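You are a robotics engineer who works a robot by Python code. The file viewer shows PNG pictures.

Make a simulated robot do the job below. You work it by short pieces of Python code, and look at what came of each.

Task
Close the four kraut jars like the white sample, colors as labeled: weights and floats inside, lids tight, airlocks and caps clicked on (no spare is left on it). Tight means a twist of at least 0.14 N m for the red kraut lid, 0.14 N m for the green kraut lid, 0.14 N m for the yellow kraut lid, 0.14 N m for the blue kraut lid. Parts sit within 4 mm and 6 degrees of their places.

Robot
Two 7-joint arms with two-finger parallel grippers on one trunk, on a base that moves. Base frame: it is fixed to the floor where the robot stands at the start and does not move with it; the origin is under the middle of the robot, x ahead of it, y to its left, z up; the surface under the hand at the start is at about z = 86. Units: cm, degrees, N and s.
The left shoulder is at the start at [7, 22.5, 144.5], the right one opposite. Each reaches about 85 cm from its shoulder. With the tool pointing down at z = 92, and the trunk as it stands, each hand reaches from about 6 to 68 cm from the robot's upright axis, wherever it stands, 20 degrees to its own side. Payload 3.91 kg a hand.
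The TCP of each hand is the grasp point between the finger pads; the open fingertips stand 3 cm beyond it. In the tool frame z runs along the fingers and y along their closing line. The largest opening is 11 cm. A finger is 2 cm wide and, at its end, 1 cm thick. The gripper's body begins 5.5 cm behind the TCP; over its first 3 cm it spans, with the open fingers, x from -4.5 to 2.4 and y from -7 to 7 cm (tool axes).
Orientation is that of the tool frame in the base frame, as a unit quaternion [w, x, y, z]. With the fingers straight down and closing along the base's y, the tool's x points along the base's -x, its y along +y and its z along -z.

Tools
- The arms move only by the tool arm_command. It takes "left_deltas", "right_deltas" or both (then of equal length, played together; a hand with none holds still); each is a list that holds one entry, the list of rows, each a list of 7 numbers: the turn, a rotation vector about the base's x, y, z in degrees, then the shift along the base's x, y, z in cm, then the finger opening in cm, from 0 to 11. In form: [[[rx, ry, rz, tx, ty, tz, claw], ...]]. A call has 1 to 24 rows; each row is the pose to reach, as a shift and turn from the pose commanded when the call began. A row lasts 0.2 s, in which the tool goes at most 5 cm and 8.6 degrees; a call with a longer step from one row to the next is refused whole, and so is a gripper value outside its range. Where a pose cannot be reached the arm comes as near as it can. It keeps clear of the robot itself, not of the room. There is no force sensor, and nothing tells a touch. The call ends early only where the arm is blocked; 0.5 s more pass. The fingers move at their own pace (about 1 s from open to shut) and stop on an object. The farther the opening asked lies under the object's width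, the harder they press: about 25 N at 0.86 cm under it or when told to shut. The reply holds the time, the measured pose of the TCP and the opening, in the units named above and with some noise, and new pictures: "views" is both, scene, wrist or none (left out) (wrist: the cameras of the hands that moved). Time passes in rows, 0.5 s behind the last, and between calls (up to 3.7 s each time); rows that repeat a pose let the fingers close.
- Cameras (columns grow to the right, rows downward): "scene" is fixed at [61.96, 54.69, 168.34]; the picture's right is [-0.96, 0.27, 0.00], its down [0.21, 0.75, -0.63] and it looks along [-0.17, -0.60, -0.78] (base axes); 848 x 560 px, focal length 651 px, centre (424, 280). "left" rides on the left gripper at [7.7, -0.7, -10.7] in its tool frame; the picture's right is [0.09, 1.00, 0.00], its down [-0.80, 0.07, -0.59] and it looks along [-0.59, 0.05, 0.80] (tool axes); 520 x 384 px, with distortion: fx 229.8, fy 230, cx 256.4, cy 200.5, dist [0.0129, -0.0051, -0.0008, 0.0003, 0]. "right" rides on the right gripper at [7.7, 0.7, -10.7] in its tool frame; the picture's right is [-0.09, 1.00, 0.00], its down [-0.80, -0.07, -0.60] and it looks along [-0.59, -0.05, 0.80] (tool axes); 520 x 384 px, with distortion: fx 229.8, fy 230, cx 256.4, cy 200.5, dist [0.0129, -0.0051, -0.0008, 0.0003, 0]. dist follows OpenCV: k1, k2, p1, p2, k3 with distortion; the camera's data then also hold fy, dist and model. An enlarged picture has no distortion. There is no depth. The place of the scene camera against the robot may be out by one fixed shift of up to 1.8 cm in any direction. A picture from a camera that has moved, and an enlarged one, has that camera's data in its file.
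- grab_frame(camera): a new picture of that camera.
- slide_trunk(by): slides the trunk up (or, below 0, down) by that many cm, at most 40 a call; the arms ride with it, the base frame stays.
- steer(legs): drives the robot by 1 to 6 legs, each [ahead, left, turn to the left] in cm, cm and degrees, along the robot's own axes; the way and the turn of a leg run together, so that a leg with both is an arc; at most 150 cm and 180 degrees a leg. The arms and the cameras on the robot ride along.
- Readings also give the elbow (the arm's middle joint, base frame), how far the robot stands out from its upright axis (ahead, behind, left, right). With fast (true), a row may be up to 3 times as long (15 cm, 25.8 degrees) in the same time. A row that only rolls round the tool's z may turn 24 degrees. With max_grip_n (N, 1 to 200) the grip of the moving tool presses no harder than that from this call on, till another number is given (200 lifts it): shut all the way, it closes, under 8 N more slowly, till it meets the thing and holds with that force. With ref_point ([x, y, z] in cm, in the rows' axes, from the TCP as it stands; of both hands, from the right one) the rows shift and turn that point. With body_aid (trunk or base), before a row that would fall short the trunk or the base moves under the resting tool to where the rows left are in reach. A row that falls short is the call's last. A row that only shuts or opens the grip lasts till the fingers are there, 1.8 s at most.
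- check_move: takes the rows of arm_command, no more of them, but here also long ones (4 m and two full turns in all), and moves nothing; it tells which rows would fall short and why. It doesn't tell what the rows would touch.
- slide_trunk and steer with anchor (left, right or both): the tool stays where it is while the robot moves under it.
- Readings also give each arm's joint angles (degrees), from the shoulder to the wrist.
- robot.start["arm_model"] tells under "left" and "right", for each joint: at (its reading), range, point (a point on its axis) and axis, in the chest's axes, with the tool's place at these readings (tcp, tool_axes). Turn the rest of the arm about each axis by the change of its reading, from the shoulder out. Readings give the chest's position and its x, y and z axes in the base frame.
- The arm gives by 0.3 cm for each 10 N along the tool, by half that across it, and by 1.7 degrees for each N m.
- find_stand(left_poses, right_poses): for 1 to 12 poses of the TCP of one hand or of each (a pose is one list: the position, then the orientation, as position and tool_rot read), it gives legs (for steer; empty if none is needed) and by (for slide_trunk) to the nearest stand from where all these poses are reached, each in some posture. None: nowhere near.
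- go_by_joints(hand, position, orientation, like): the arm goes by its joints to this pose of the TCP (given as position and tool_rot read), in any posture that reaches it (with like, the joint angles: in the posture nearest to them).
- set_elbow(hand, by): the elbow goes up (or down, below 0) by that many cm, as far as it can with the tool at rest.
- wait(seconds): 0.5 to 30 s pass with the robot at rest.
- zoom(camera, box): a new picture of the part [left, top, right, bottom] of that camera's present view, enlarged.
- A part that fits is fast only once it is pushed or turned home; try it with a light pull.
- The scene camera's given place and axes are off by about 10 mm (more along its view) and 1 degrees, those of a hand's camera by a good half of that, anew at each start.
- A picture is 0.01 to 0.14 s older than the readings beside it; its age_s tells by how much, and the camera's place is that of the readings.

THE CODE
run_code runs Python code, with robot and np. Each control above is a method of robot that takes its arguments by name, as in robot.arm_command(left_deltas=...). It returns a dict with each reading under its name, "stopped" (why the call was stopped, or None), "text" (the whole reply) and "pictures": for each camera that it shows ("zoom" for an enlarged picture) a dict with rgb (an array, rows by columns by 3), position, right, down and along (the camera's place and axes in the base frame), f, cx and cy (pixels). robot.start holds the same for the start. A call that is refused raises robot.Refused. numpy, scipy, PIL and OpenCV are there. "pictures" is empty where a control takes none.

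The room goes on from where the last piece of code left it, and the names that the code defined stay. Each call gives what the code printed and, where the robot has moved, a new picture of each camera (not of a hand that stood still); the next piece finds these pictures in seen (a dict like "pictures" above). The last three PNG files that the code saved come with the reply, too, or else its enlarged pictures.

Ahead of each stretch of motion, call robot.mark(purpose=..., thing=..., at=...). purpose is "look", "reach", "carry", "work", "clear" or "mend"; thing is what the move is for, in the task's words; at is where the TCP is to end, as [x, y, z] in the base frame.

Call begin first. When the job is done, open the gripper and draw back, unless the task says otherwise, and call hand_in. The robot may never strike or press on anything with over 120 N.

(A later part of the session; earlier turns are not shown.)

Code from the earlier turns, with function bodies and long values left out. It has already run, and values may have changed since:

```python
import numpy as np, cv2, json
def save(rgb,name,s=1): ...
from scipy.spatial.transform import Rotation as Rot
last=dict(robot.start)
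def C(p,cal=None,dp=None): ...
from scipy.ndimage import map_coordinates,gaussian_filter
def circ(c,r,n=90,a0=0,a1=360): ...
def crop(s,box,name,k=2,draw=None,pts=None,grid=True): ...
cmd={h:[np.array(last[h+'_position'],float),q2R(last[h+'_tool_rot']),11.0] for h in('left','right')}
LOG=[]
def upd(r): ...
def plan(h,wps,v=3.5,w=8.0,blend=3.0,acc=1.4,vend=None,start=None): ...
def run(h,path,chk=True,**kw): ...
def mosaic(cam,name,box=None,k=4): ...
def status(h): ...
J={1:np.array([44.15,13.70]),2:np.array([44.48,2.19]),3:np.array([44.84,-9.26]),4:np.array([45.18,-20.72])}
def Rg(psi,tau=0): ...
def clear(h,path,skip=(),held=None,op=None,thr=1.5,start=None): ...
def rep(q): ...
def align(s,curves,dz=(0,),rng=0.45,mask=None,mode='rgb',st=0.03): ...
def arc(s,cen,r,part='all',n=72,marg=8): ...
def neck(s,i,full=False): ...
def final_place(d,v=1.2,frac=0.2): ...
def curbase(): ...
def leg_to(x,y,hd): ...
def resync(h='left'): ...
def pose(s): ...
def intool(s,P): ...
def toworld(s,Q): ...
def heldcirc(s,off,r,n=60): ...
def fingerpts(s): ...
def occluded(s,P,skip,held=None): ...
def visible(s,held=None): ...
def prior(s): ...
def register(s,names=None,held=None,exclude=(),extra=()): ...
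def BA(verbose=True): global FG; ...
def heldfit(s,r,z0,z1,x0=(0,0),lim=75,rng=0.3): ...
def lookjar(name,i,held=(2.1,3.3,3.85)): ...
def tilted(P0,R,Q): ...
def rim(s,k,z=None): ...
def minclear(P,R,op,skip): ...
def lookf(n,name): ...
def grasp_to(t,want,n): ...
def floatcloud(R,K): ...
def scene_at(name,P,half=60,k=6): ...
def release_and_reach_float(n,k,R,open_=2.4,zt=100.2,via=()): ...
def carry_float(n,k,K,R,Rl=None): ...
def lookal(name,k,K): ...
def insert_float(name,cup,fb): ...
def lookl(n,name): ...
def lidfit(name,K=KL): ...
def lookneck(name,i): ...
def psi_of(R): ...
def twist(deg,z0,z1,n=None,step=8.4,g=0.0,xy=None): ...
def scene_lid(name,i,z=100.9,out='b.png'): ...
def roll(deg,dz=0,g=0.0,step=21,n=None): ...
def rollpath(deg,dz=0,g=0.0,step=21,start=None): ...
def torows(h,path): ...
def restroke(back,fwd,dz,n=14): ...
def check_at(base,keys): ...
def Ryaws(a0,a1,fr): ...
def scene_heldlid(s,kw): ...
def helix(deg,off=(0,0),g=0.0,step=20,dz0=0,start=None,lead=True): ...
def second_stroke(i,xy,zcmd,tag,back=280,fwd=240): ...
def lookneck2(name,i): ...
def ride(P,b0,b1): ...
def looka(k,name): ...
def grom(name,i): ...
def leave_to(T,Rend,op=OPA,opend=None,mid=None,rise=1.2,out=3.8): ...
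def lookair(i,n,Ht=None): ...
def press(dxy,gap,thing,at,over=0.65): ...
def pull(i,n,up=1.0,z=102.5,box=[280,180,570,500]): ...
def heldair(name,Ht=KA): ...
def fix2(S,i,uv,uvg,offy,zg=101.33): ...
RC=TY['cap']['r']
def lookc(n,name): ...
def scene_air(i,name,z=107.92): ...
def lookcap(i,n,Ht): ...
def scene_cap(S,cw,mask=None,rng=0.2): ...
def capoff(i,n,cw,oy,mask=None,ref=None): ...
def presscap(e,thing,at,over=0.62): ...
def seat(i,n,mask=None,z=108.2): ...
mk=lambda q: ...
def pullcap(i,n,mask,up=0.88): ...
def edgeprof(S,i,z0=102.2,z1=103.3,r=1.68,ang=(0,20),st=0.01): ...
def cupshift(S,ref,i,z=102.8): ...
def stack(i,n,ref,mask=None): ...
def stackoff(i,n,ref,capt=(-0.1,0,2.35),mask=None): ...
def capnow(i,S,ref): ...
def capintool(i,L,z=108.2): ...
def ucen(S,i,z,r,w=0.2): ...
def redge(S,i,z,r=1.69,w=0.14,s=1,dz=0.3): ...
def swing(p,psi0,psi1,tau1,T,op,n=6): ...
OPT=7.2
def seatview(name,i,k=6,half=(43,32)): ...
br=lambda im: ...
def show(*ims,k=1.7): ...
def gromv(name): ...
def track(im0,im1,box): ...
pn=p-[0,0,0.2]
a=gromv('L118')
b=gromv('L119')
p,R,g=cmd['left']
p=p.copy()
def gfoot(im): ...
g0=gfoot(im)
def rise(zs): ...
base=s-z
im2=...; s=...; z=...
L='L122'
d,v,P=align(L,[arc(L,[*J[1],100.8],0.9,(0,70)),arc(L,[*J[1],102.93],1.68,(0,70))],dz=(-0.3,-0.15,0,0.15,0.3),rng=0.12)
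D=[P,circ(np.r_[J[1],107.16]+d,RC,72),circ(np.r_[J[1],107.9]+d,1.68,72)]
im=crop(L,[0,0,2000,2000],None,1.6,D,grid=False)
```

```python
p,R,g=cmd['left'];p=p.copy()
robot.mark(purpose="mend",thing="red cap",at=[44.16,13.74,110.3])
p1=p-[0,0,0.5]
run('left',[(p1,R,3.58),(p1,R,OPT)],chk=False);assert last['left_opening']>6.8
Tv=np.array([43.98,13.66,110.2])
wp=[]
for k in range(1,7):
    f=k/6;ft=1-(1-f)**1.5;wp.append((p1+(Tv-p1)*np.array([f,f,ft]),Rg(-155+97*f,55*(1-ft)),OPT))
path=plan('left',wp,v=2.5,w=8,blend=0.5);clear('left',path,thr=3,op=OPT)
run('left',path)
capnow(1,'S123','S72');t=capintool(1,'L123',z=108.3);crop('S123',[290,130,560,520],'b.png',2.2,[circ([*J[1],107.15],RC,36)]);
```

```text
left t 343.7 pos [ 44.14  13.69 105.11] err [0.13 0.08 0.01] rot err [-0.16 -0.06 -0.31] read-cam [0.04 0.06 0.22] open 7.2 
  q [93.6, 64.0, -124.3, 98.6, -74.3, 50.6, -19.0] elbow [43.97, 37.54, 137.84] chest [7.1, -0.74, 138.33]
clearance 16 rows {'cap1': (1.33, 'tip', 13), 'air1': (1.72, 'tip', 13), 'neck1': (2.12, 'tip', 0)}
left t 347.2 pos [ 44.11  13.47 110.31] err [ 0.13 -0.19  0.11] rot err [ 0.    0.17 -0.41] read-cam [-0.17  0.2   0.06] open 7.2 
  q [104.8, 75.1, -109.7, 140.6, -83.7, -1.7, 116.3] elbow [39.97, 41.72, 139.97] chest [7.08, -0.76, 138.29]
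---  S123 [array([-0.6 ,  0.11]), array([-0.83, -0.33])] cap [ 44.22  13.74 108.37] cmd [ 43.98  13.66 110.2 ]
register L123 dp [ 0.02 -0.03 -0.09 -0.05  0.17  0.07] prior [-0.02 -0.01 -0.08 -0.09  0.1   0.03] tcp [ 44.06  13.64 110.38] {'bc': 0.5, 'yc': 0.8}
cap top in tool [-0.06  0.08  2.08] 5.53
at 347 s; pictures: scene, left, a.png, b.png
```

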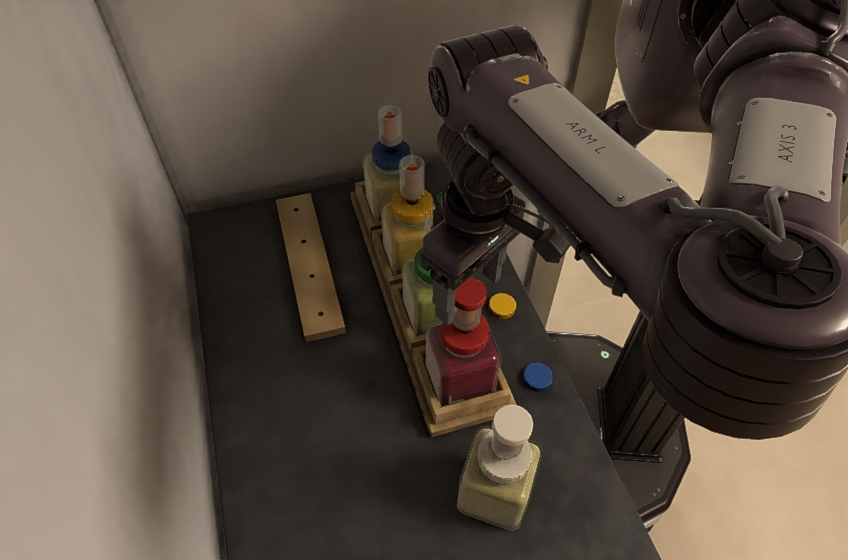

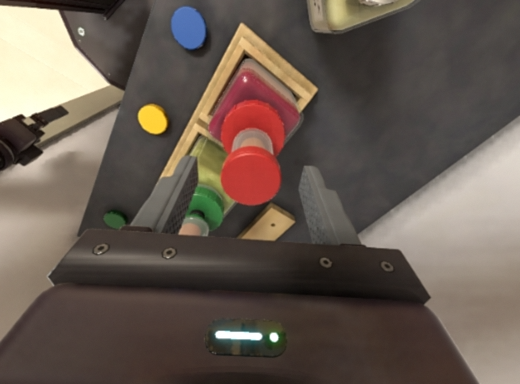

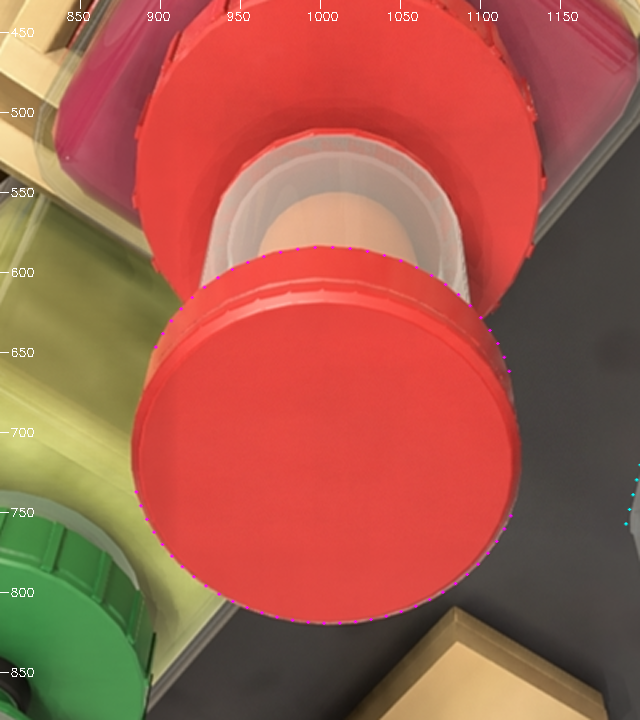

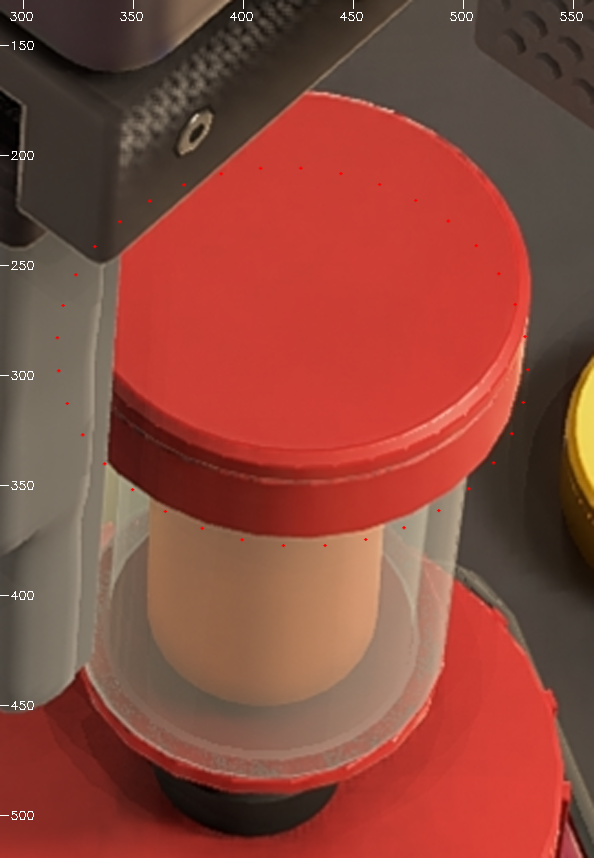

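```python
p,R,g=cmd['left'];p=p.copy()+R.apply([0,0.08,0])+[0,0,-0.15]
run('left',[(p,R,4.7)],chk=False)
t=capintool(1,'L124',z=108.37)
```

```text
left t 348.0 pos [ 44.07  13.62 110.1 ] err [ 0.02 -0.08  0.05] rot err [ 0.01  0.13 -0.35] read-cam [-0.03  0.15 -0.02] open 4.72 
  q [104.6, 75.2, -109.9, 140.5, -83.5, -2.0, 116.1] elbow [39.8, 41.55, 139.84] chest [7.07, -0.74, 138.29]
register L124 dp [ 0.01  0.09 -0.13 -0.03  0.11  0.1 ] prior [ 0.    0.06 -0.11 -0.01  0.08 -0.01] tcp [ 44.04  13.72 110.2 ] {'bc': 0.7, 'yc': 0.7}
cap top in tool [-0.1   0.07  1.83] 5.44
at 348 s; pictures: scene, left, a.png
```

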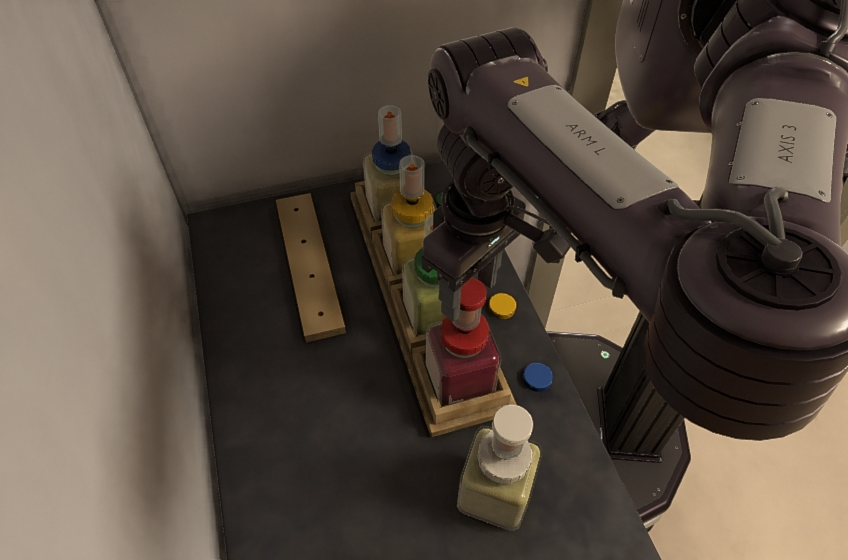

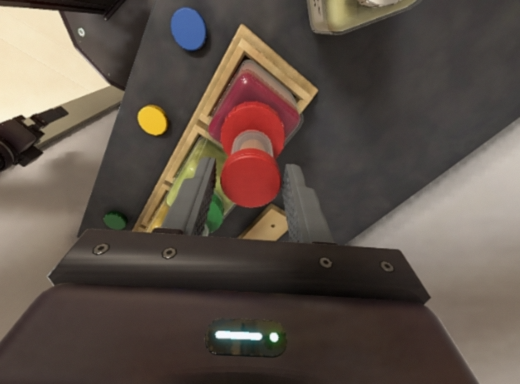

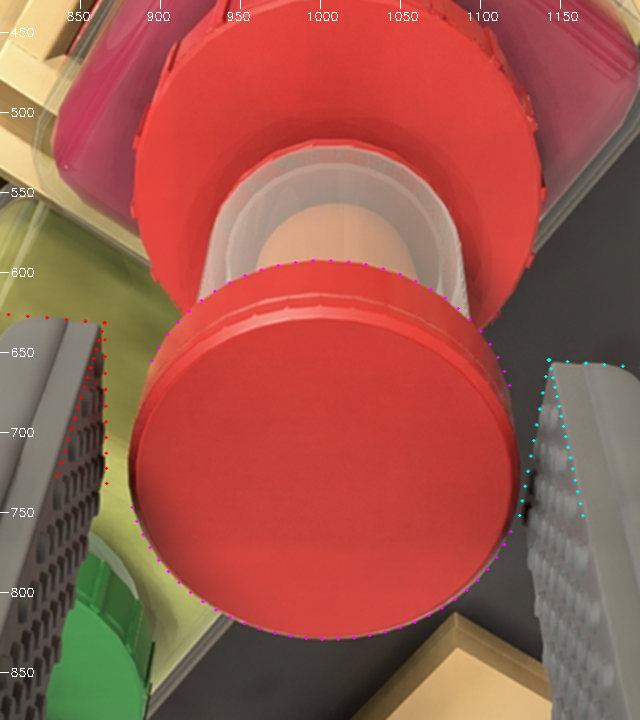

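```python
p,R,g=cmd['left'];p=p.copy()+R.apply([0,0.06,0])
run('left',[(p,R,4.7)],chk=False)
t=capintool(1,'L125',z=108.37);capnow(1,'S125','S72');
```

```text
left t 348.3 pos [ 44.16  13.68 110.08] err [ 0.06 -0.05  0.03] rot err [-0.07  0.15 -0.41] read-cam [-0.02  0.07  0.14] open 4.72 
  q [104.6, 75.3, -109.8, 140.4, -83.6, -1.9, 115.9] elbow [39.8, 41.55, 139.84] chest [7.08, -0.74, 138.29]
register L125 dp [ 0.06  0.09 -0.11 -0.03  0.08  0.16] prior [ 0.04  0.05 -0.08 -0.01  0.04  0.07] tcp [ 44.12  13.76 110.24] {'bc': 0.7, 'yc': 0.9}
cap top in tool [-0.08 -0.01  1.87] 5.41
---  S125 [array([-0.65,  0.07]), array([-0.81, -0.34])] cap [ 44.22  13.74 108.37] cmd [ 44.1   13.73 110.05]
at 348 s; pictures: scene, a.png
```

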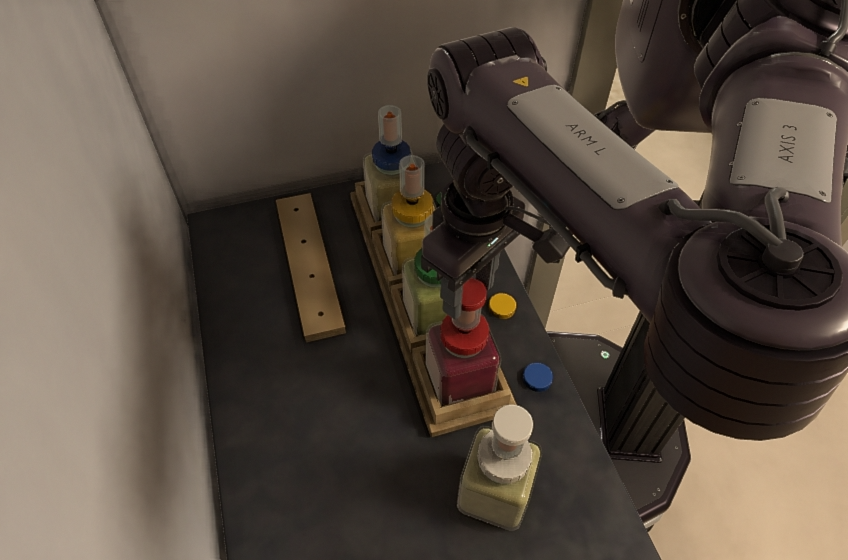

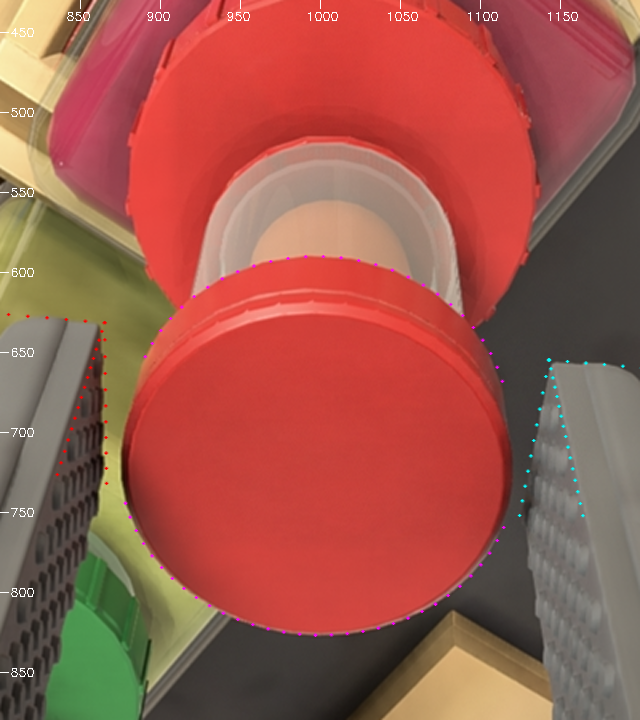

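```python
p,R,g=cmd['left'];p=p.copy();pc=p.copy()
robot.mark(purpose="work",thing="red cap",at=[44.16,13.74,110.0])
run('left',[(p,R,0.0)],chk=False,max_grip_n=4)
def state(i,S,ref,mask):
    scene_at(S,[*J[i],107.5]);cs=cupshift(S,ref,i);c2,v,Pc=scene_cap(S,np.r_[J[i],108.28],mask,rng=0.3);o=C(S)['position'];dr=c2-o
    print('--- ',S,'foot-grommet',np.round(cs[0]-cs[1],2),'grommet',cs[1],'cap',np.round(o+dr*(J[i][1]-o[1])/dr[1],3),'cmd',cmd['left'][0]);return cs
np.set_printoptions(precision=3)
state(1,'S126','S72',mk)
run('left',[(p,R,0),(p+[-0.01,0.01,-0.2],R,0),(p+[-0.025,0.025,-0.39],R,0)],chk=False,max_grip_n=22)
state(1,'S127','S72',mk)
save(np.hstack([crop(s,[290,130,560,520],None,2.2) for s in('S126','S127')]),'b.png')
```

```text
left t 350.1 pos [ 44.19  13.8  110.03] err [ 0.09  0.07 -0.02] rot err [-0.1   0.32 -0.42] read-cam [-0.02 -0.05  0.15] open 4.05 
  q [104.5, 75.3, -109.8, 140.2, -83.5, -1.8, 115.7] elbow [39.53, 41.64, 139.88] chest [7.07, -0.75, 138.29]
---  S126 foot-grommet [0.13 0.46] grommet [-0.81 -0.4 ] cap [ 44.223  13.735 108.313] cmd [ 44.099  13.734 110.05 ]
left t 351.0 pos [ 44.113  13.78  110.047] err [0.04  0.02  0.387] rot err [-0.031  0.329 -0.495] read-cam [-0.123 -0.08   0.163] open 4.01 
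  q [104.3, 75.5, -109.7, 140.2, -83.4, -2.0, 115.5] elbow [39.7, 41.81, 139.84] chest [6.93, -0.55, 138.27]
---  S127 foot-grommet [0.14 0.26] grommet [-0.93 -0.24] cap [ 44.187  13.735 108.27 ] cmd [ 44.074  13.759 109.66 ]
at 351 s; pictures: scene, left, b.png
```

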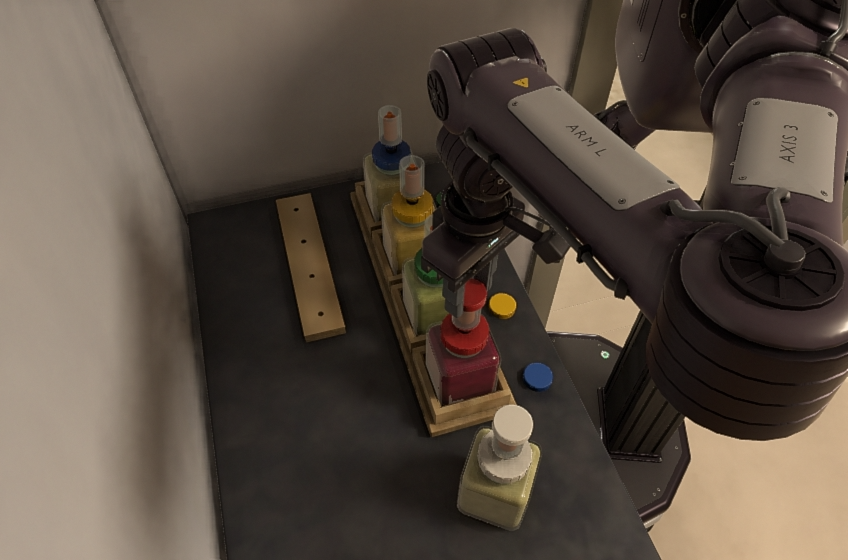

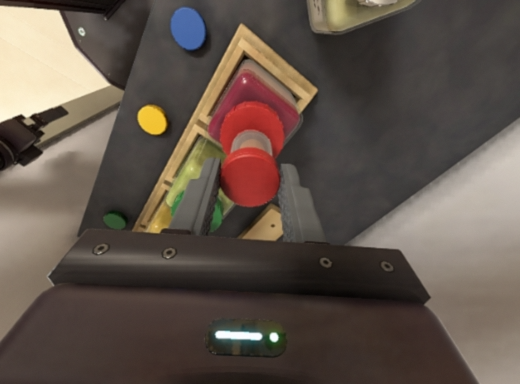

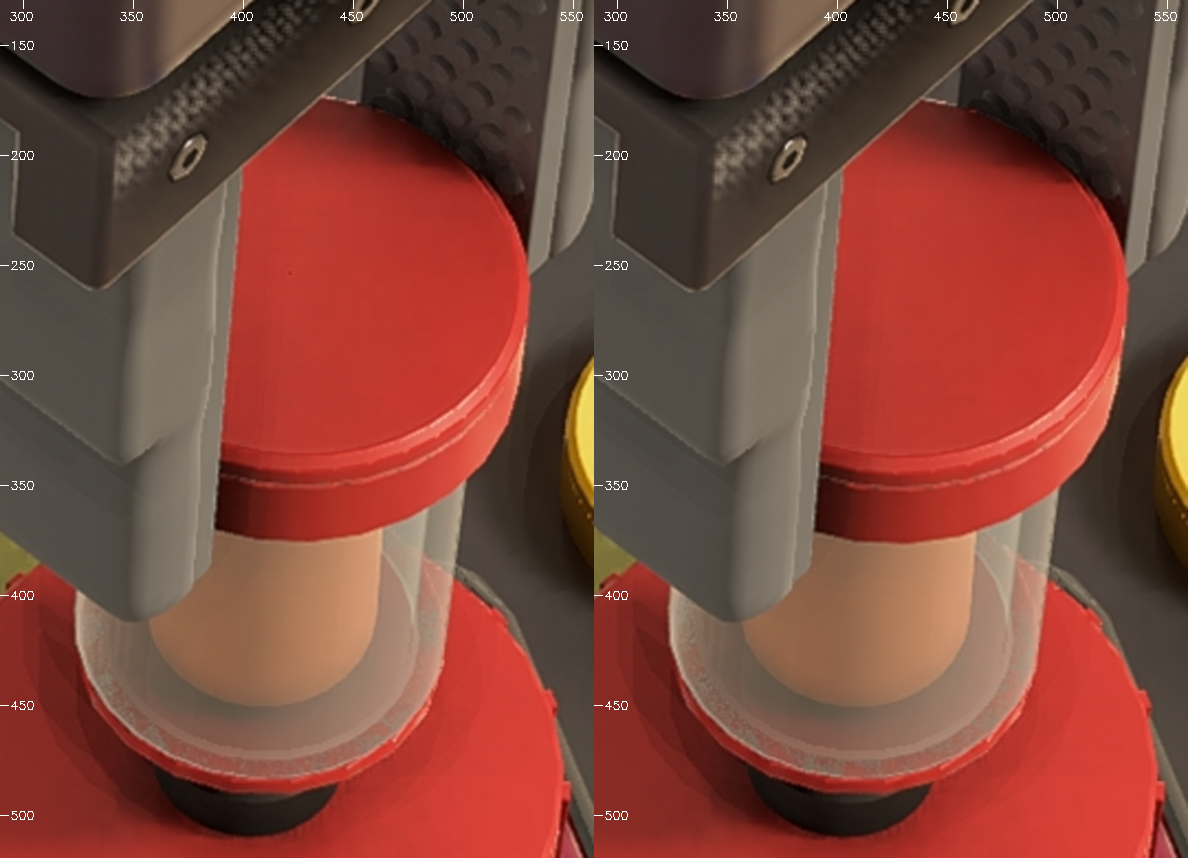

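```python
import inspect
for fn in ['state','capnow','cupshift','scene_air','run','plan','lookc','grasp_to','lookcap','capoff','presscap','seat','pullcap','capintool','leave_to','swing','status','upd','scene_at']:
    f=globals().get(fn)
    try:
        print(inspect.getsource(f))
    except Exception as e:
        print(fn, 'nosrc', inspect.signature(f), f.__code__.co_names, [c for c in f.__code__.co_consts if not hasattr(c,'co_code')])
print(cmd['left'][0], cmd['left'][2], pc)
status()
```

```text
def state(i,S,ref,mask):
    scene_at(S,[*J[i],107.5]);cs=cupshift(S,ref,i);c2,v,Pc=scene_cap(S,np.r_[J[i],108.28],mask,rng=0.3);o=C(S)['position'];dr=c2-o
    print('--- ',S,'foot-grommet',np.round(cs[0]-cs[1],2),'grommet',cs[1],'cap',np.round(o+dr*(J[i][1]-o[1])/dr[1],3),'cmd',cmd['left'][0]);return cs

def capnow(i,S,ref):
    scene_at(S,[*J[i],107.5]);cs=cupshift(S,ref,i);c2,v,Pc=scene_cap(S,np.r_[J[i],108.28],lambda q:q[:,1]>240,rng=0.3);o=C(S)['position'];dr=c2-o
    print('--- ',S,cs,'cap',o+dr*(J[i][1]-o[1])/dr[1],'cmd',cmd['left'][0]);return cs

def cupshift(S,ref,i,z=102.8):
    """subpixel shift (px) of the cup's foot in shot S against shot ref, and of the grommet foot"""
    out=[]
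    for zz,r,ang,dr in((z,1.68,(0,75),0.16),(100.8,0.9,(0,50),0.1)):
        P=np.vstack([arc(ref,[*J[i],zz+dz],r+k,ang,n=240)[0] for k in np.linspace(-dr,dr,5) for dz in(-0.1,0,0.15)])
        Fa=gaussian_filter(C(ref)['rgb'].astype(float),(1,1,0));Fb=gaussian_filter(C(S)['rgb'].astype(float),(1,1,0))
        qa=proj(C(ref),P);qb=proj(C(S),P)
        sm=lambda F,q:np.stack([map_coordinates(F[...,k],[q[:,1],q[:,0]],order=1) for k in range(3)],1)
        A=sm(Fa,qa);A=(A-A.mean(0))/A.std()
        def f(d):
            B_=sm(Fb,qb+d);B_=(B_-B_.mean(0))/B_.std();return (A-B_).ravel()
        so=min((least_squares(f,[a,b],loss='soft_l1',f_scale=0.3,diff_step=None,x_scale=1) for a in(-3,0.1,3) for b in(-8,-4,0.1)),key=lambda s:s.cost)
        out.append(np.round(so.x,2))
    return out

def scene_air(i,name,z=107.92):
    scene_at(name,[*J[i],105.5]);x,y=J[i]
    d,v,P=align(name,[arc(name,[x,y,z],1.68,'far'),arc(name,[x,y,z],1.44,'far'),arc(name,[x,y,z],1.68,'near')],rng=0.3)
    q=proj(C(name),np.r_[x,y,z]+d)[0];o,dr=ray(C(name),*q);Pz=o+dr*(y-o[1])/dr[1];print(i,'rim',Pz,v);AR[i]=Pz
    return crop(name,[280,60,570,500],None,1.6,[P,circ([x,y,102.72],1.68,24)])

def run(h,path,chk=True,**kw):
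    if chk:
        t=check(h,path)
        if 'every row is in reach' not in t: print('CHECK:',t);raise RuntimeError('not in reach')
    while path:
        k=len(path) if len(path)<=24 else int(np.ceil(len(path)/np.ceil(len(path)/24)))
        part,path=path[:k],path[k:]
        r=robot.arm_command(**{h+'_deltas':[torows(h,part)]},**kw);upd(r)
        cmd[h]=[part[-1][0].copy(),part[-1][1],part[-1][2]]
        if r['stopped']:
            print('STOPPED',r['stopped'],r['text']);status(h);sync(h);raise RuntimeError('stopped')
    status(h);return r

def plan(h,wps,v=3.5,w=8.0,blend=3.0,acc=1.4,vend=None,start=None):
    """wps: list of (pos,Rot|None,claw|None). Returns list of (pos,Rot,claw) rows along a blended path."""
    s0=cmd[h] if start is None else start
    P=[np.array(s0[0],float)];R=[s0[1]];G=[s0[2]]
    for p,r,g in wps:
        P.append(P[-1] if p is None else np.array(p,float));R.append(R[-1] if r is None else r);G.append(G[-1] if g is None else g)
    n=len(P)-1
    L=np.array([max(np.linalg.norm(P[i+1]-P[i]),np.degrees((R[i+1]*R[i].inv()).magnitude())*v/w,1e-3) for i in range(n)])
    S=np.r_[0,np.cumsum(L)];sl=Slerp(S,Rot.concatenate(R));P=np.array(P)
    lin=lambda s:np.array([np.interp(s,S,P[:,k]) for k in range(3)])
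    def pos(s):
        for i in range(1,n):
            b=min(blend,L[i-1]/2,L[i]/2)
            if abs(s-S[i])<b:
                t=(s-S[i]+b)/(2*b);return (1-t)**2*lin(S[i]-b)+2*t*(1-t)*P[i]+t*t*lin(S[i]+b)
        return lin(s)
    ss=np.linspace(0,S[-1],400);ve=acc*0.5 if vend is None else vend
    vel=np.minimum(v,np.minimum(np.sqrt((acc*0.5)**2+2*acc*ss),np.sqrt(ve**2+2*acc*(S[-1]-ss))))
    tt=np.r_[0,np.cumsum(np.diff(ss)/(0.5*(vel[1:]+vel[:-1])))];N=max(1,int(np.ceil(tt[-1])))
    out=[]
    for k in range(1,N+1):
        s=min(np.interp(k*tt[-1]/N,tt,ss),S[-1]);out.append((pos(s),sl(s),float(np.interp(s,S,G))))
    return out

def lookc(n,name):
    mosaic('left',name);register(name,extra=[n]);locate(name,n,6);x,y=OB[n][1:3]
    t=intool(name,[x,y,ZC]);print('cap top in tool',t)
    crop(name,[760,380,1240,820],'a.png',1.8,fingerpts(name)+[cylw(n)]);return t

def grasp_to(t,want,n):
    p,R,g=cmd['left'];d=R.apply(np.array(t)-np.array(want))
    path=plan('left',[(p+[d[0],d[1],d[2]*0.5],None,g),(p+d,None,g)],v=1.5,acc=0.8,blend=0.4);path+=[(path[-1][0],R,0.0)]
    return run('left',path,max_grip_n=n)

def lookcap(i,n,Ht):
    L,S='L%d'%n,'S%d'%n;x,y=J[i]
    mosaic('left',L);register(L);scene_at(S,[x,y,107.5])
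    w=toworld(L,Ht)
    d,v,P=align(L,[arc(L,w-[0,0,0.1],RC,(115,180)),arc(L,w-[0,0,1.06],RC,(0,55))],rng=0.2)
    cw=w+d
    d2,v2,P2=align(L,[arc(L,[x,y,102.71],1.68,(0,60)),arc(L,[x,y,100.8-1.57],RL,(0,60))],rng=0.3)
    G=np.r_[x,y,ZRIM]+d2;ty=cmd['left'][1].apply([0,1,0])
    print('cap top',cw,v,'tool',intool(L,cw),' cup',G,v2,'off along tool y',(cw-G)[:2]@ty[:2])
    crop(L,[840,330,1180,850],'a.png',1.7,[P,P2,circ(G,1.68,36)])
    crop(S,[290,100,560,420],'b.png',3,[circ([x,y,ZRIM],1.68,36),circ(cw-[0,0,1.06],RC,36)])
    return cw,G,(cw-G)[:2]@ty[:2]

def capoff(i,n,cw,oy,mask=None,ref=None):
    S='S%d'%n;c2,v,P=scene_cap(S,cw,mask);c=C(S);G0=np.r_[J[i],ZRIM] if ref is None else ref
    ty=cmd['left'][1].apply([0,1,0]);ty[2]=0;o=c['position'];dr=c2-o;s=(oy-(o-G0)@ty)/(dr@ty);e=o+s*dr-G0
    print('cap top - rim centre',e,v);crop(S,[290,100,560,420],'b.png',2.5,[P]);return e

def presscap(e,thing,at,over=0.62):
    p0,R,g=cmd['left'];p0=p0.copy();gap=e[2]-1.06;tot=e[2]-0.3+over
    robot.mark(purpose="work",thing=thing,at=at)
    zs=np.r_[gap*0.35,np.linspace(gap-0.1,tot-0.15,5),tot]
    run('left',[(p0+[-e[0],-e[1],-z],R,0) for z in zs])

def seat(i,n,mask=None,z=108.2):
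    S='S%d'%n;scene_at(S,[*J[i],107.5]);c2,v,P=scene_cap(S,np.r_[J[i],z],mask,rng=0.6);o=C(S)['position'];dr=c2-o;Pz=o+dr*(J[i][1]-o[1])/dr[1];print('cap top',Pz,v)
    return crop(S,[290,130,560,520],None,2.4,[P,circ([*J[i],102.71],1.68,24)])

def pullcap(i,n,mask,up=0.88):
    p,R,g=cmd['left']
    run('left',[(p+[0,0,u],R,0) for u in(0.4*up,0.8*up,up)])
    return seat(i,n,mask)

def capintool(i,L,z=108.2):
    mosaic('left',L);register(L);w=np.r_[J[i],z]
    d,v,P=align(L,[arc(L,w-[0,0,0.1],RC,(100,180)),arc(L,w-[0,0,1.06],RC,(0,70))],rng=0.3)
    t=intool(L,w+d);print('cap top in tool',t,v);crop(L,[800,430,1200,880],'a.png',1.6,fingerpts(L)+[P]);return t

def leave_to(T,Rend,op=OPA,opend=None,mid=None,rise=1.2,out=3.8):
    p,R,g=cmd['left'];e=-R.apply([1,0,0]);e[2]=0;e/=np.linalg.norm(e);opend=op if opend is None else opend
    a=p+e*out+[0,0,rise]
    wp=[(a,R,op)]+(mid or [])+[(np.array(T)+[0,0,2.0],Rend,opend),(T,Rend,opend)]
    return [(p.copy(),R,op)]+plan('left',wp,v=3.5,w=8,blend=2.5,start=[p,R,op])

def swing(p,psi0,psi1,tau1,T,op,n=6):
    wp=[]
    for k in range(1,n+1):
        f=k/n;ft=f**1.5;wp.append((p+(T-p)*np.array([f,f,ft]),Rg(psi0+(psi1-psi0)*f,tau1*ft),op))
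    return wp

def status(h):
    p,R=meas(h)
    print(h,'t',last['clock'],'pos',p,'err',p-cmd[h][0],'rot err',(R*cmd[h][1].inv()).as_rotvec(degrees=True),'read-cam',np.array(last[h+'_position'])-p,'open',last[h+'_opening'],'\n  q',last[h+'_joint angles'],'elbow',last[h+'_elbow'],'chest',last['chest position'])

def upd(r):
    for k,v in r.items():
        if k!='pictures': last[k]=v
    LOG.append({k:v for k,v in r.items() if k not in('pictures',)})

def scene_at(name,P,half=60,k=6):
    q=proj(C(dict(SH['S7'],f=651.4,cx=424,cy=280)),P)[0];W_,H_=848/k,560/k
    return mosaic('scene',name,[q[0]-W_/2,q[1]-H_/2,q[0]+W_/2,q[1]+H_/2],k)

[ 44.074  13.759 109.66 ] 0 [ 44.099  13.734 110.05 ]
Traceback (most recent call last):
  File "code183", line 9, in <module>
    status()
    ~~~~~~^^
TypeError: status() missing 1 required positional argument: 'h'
at 351 s; pictures: none, as the robot has not moved
```

```python
p,R,g=cmd['left'];p=p.copy()
robot.mark(purpose="work",thing="red cap",at=[44.09,13.745,109.35])
run('left',[(np.array([44.082,13.752,109.56]),R,0),(np.array([44.088,13.746,109.47]),R,0)])
state(1,'S128','S72',mk)
im=crop('S128',[290,100,560,520],'b.png',2.2,[circ([*J[1],102.71],1.68,24)])
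```

```text
left t 351.8 pos [ 44.175  13.774 110.032] err [0.087 0.028 0.562] rot err [-0.093  0.097 -0.419] read-cam [-0.045  0.036 -0.052] open 4.01 
  q [104.1, 75.4, -109.8, 140.0, -83.3, -2.2, 115.4] elbow [39.87, 41.69, 139.84] chest [6.9, -0.55, 138.26]
---  S128 foot-grommet [0.08 0.22] grommet [-0.84 -0.27] cap [ 44.225  13.735 108.219] cmd [ 44.088  13.746 109.47 ]
at 352 s; pictures: scene, b.png
```

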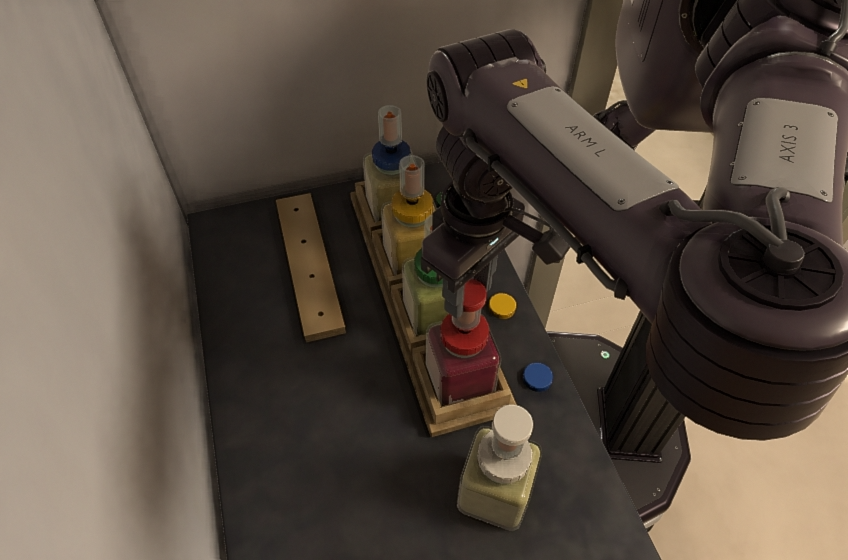

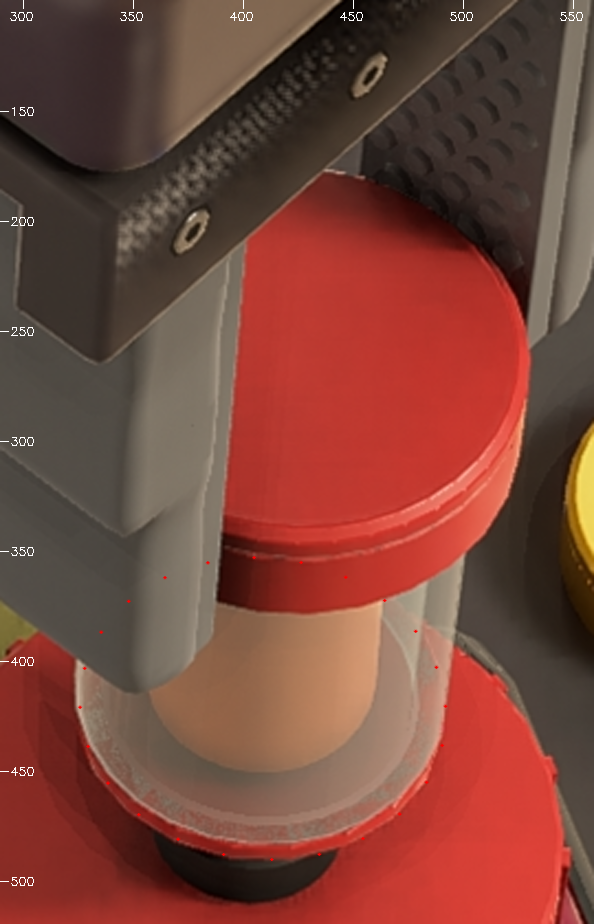

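```python
run('left',[(np.array([44.088,13.746,109.34]),R,0)])
state(1,'S129','S72',mk)
```

```text
left t 352.4 pos [ 44.124  13.68  109.884] err [ 0.036 -0.066  0.544] rot err [-0.102  0.209 -0.329] read-cam [ 0.036 -0.01   0.166] open 4.03 
  q [103.9, 75.4, -109.8, 140.0, -83.2, -2.4, 115.5] elbow [39.56, 41.9, 139.74] chest [6.91, -0.55, 138.26]
---  S129 foot-grommet [0.09 0.1 ] grommet [-0.8  -0.34] cap [ 44.218  13.735 108.229] cmd [ 44.088  13.746 109.34 ]
at 352 s; pictures: scene, 2568_zoom.png, 2569_zoom.png, 2570_zoom.png
```

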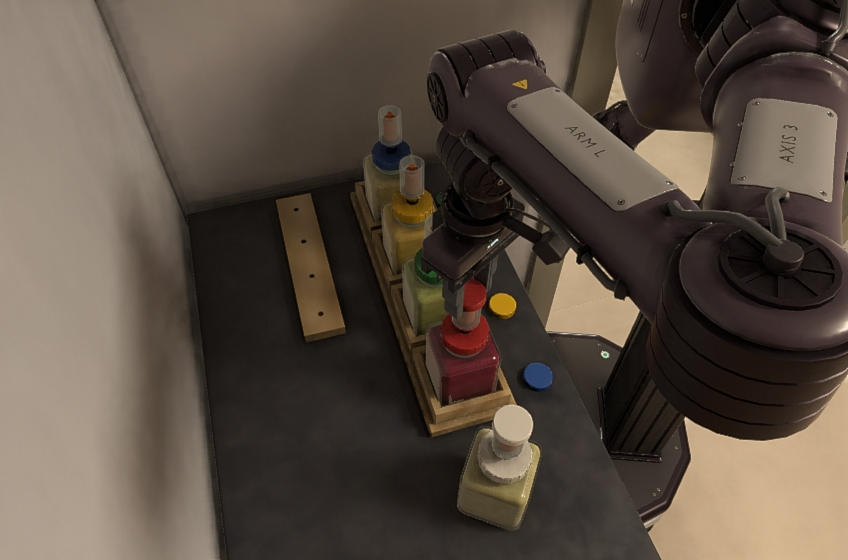

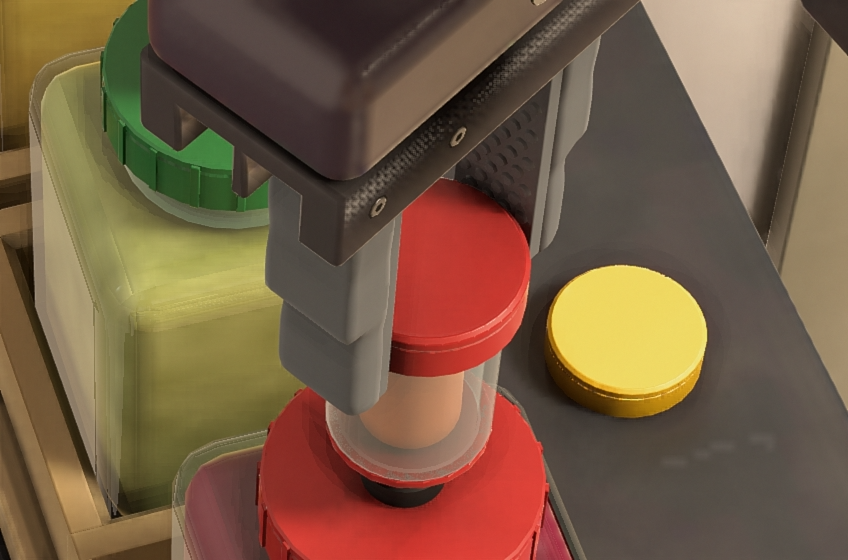

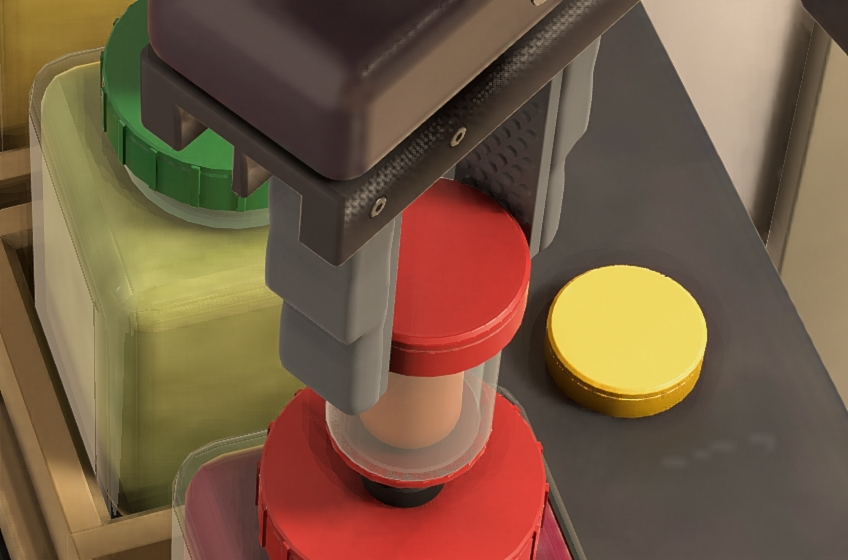

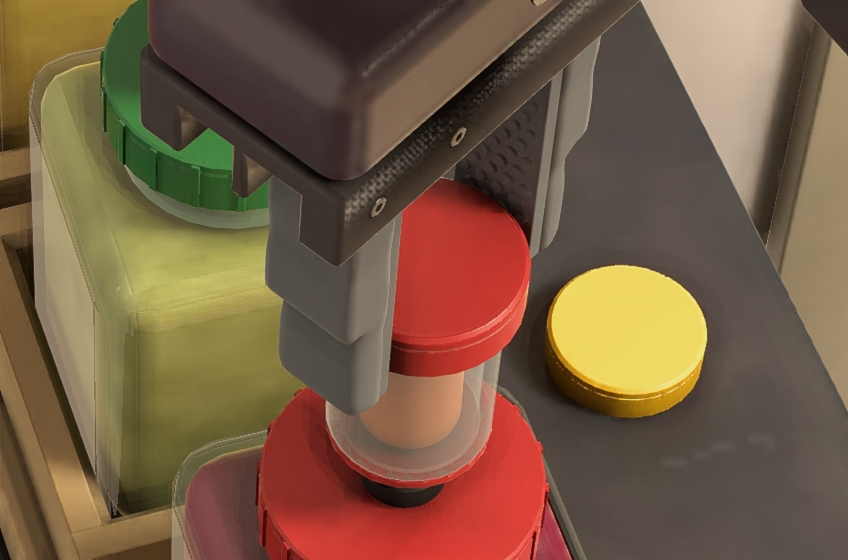

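```python
robot.mark(purpose="work",thing="red cap",at=[44.1,13.74,110.35])
run('left',[(np.array([44.092,13.742,109.65]),R,0),(np.array([44.095,13.738,109.88]),R,0)])
state(1,'S130','S72',mk)
pz=np.array([44.095,13.738,109.88])
run('left',[(pz,R,0)]*3+[(pz+[0,0,0.15],R,0),(pz+[0,0,0.32],R,0),(pz+[0,0,0.48],R,0)],max_grip_n=3)
state(1,'S131','S72',mk)
im=crop('S131',[290,100,560,520],'b.png',2.2,[circ([*J[1],102.71],1.68,24)])
```

```text
left t 353.1 pos [ 44.108  13.757 110.002] err [0.013 0.019 0.122] rot err [-0.231  0.41  -0.308] read-cam [ 0.092 -0.077  0.048] open 4.04 
  q [104.0, 75.5, -109.6, 140.0, -83.3, -2.0, 115.4] elbow [39.67, 41.83, 139.48] chest [7.01, -0.59, 138.2]
---  S130 foot-grommet [-0.29  0.27] grommet [-1.16 -0.23] cap [ 44.245  13.735 108.22 ] cmd [ 44.095  13.738 109.88 ]
left t 354.6 pos [ 44.166  13.745 110.462] err [0.071 0.007 0.102] rot err [-0.167  0.45  -0.354] read-cam [-0.046  0.065 -0.002] open 4.1 
  q [104.5, 75.6, -109.0, 140.4, -84.0, -1.1, 115.7] elbow [39.4, 42.07, 139.99] chest [7.01, -0.59, 138.23]
---  S131 foot-grommet [  3.16 -12.42] grommet [-1.11  0.16] cap [ 44.167  13.735 108.613] cmd [ 44.095  13.738 110.36 ]
at 355 s; pictures: scene, left, b.png
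```

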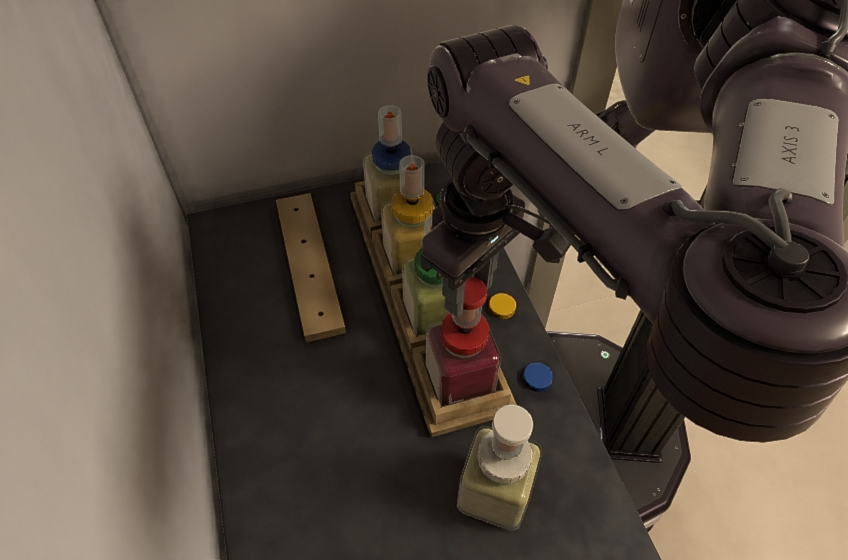

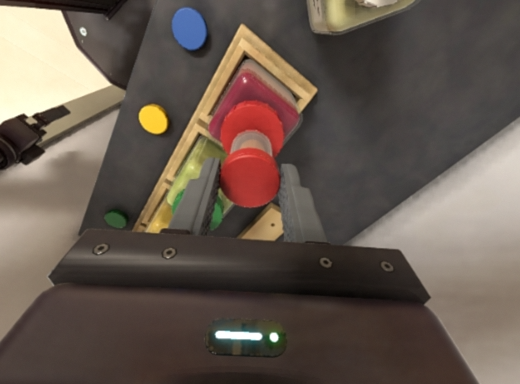

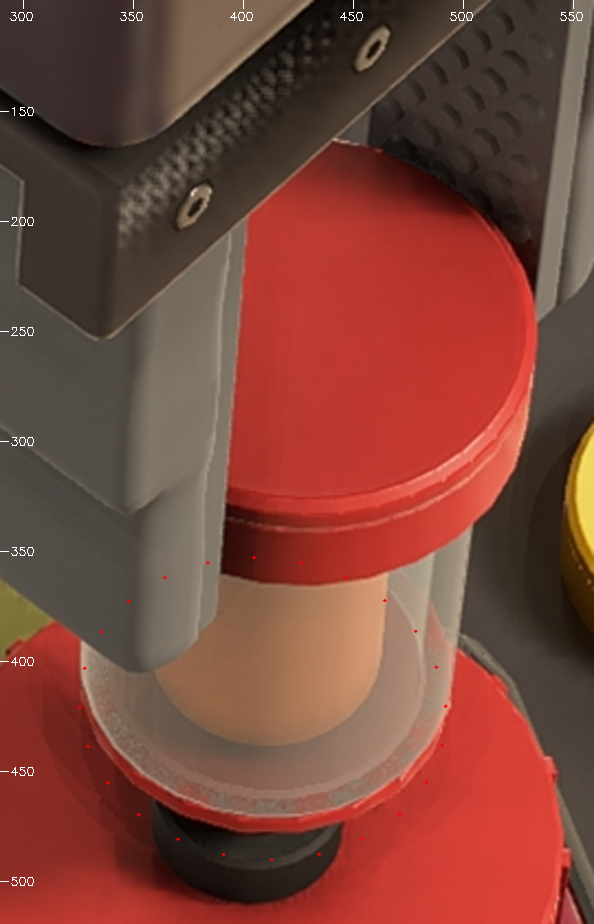

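```python
for l in LOG:
    if l.get('clock',0)>225 and 'left_position' in l:
        q=l['left_tool_rot'];Rr=Rot.from_quat([q[1],q[2],q[3],q[0]]);zt=Rr.apply([0,0,1])
        print(l['clock'],np.round(l['left_position'],2),'tilt %.0f'%np.degrees(np.arccos(-zt[2])),l['left_opening'])
```

```text
225.7 [ 44.84  -9.38 109.73] tilt 0 3.28
227.1 [ 44.83  -9.21 108.36] tilt 1 3.28
228.4 [ 44.94  -9.19 107.12] tilt 0 3.28
229.3 [ 44.98  -9.15 107.15] tilt 0 3.32
229.7 [ 44.99  -9.14 107.16] tilt 0 3.32
230.9 [ 44.86  -9.16 107.35] tilt 0 5.61
233.0 [ 61.19 -17.7   98.39] tilt 0 5.61
235.3 [ 61.12 -17.53  93.48] tilt 0 3.31
237.8 [ 45.14 -20.78 108.82] tilt 0 3.31
239.3 [ 45.06 -20.69 107.18] tilt 0 3.31
240.1 [ 45.08 -20.69 107.19] tilt 0 3.31
241.7 [ 45.22 -20.73 107.41] tilt 0 5.58
243.8 [ 61.15 -24.9   98.38] tilt 7 5.58
246.2 [ 61.19 -25.01  93.34] tilt 7 3.29
249.5 [ 44.42   2.38 108.71] tilt 7 3.29
251.1 [ 44.39   2.21 107.11] tilt 7 3.29
251.9 [ 44.42   2.24 107.13] tilt 6 3.29
252.9 [ 44.46   2.21 107.31] tilt 7 5.58
255.3 [60.99 -9.98 98.44] tilt 0 5.58
257.6 [ 60.97 -10.25  93.18] tilt 0 3.21
261.3 [ 44.29  13.62 108.66] tilt 0 3.21
262.9 [ 44.24  13.59 106.89] tilt 0 3.21
263.7 [ 44.26  13.59 106.91] tilt 0 3.21
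264.8 [ 44.14  13.65 107.42] tilt 0 5.66
267.5 [65.95  7.1  91.38] tilt 0 6.12
270.2 [65.73  7.22 89.25] tilt 0 3.97
273.8 [ 44.25  13.71 111.79] tilt 0 3.97
275.4 [ 44.14  13.8  110.38] tilt 0 3.97
276.5 [ 44.08  13.8  110.62] tilt 0 3.97
277.6 [ 44.11  13.86 111.91] tilt 0 3.97
279.2 [ 44.17  13.74 110.34] tilt 0 3.97
280.0 [ 44.06  13.71 110.36] tilt 0 3.95
281.0 [ 44.14  13.85 110.6 ] tilt 0 3.99
283.2 [ 44.14  13.81 111.35] tilt 0 3.99
284.1 [ 44.2   13.65 110.71] tilt 0 3.99
285.0 [ 44.11  13.54 110.34] tilt 0 3.99
285.6 [ 44.12  13.57 110.33] tilt 0 3.99
286.4 [ 44.16  13.71 110.33] tilt 0 4.0
287.2 [ 44.13  13.76 110.62] tilt 0 3.99
289.1 [ 44.11  13.7  111.55] tilt 0 3.99
290.7 [ 44.03  13.68 110.17] tilt 0 4.02
291.4 [ 44.06  13.7  110.19] tilt 0 3.97
292.7 [ 44.23  13.82 110.47] tilt 0 4.07
294.9 [ 44.13  13.69 111.38] tilt 0 4.07
296.2 [ 44.13  13.58 110.61] tilt 0 5.66
298.2 [ 44.15  13.78 112.06] tilt 0 0.0
299.0 [ 44.04  13.72 111.4 ] tilt 0 0.0
299.7 [ 44.21  13.64 111.7 ] tilt 0 0.0
301.1 [ 44.02  13.42 110.86] tilt 1 5.32
303.1 [ 44.11  13.75 112.26] tilt 1 5.33
304.6 [ 44.12  13.72 112.23] tilt 1 0.02
305.7 [ 44.24  13.72 111.39] tilt 0 0.02
306.5 [ 44.13  13.8  112.08] tilt 1 0.02
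307.6 [ 44.15  13.88 111.99] tilt 0 5.18
308.8 [ 44.16  13.78 110.31] tilt 0 5.18
309.2 [ 44.11  13.73 110.35] tilt 0 5.18
310.6 [ 44.19  13.73 110.28] tilt 0 4.03
311.5 [ 44.    13.81 110.67] tilt 0 4.11
312.9 [ 44.01  13.77 110.68] tilt 0 7.16
317.8 [ 44.1   13.76 104.57] tilt 55 7.16
319.1 [ 44.1   13.72 104.56] tilt 55 3.32
321.4 [ 44.18  13.69 105.49] tilt 55 3.32
322.9 [ 44.12  13.74 104.19] tilt 55 3.32
323.8 [ 44.11  13.74 104.21] tilt 55 3.32
324.7 [ 44.05  13.58 104.33] tilt 55 4.42
326.4 [ 44.06  13.67 104.24] tilt 55 3.37
326.8 [ 44.05  13.67 104.24] tilt 55 3.37
327.6 [ 44.15  13.63 104.96] tilt 55 3.39
328.0 [ 44.12  13.6  104.98] tilt 55 3.39
328.4 [ 44.15  13.64 105.25] tilt 55 3.39
328.9 [ 44.07  13.68 105.39] tilt 55 3.39
329.4 [ 43.95  13.74 105.53] tilt 55 3.39
329.9 [ 43.99  13.8  105.64] tilt 55 3.39
330.4 [ 44.02  13.83 105.78] tilt 55 3.39
331.3 [ 43.95  13.74 105.46] tilt 55 3.34
332.5 [ 44.1   13.65 104.24] tilt 55 3.34
333.3 [ 44.09  13.65 104.25] tilt 55 3.31
333.9 [ 44.09  13.65 104.24] tilt 55 3.31
334.6 [ 44.09  13.64 104.25] tilt 55 3.36
335.5 [ 44.04  13.64 104.5 ] tilt 55 3.38
336.4 [ 44.09  13.62 104.53] tilt 55 4.0
337.7 [ 44.17  13.64 105.04] tilt 55 3.61
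338.7 [ 44.19  13.61 105.1 ] tilt 55 3.65
339.7 [ 44.17  13.71 105.25] tilt 55 3.59
340.4 [ 44.15  13.69 105.26] tilt 55 3.59
341.2 [ 44.12  13.59 105.48] tilt 55 3.59
342.0 [ 44.1   13.57 105.5 ] tilt 55 3.59
342.3 [ 44.15  13.63 105.66] tilt 55 3.59
342.8 [ 44.02  13.59 105.75] tilt 55 3.59
343.7 [ 44.18  13.75 105.33] tilt 55 7.2
347.2 [ 43.94  13.67 110.37] tilt 0 7.2
348.0 [ 44.04  13.77 110.08] tilt 0 4.72
348.3 [ 44.14  13.75 110.22] tilt 0 4.72
350.1 [ 44.17  13.75 110.18] tilt 0 4.05
351.0 [ 43.99  13.7  110.21] tilt 0 4.01
351.8 [ 44.13  13.81 109.98] tilt 0 4.01
352.4 [ 44.16  13.67 110.05] tilt 0 4.03
353.1 [ 44.2   13.68 110.05] tilt 1 4.04
354.6 [ 44.12  13.81 110.46] tilt 0 4.1
at 355 s; pictures: none, as the robot has not moved
```

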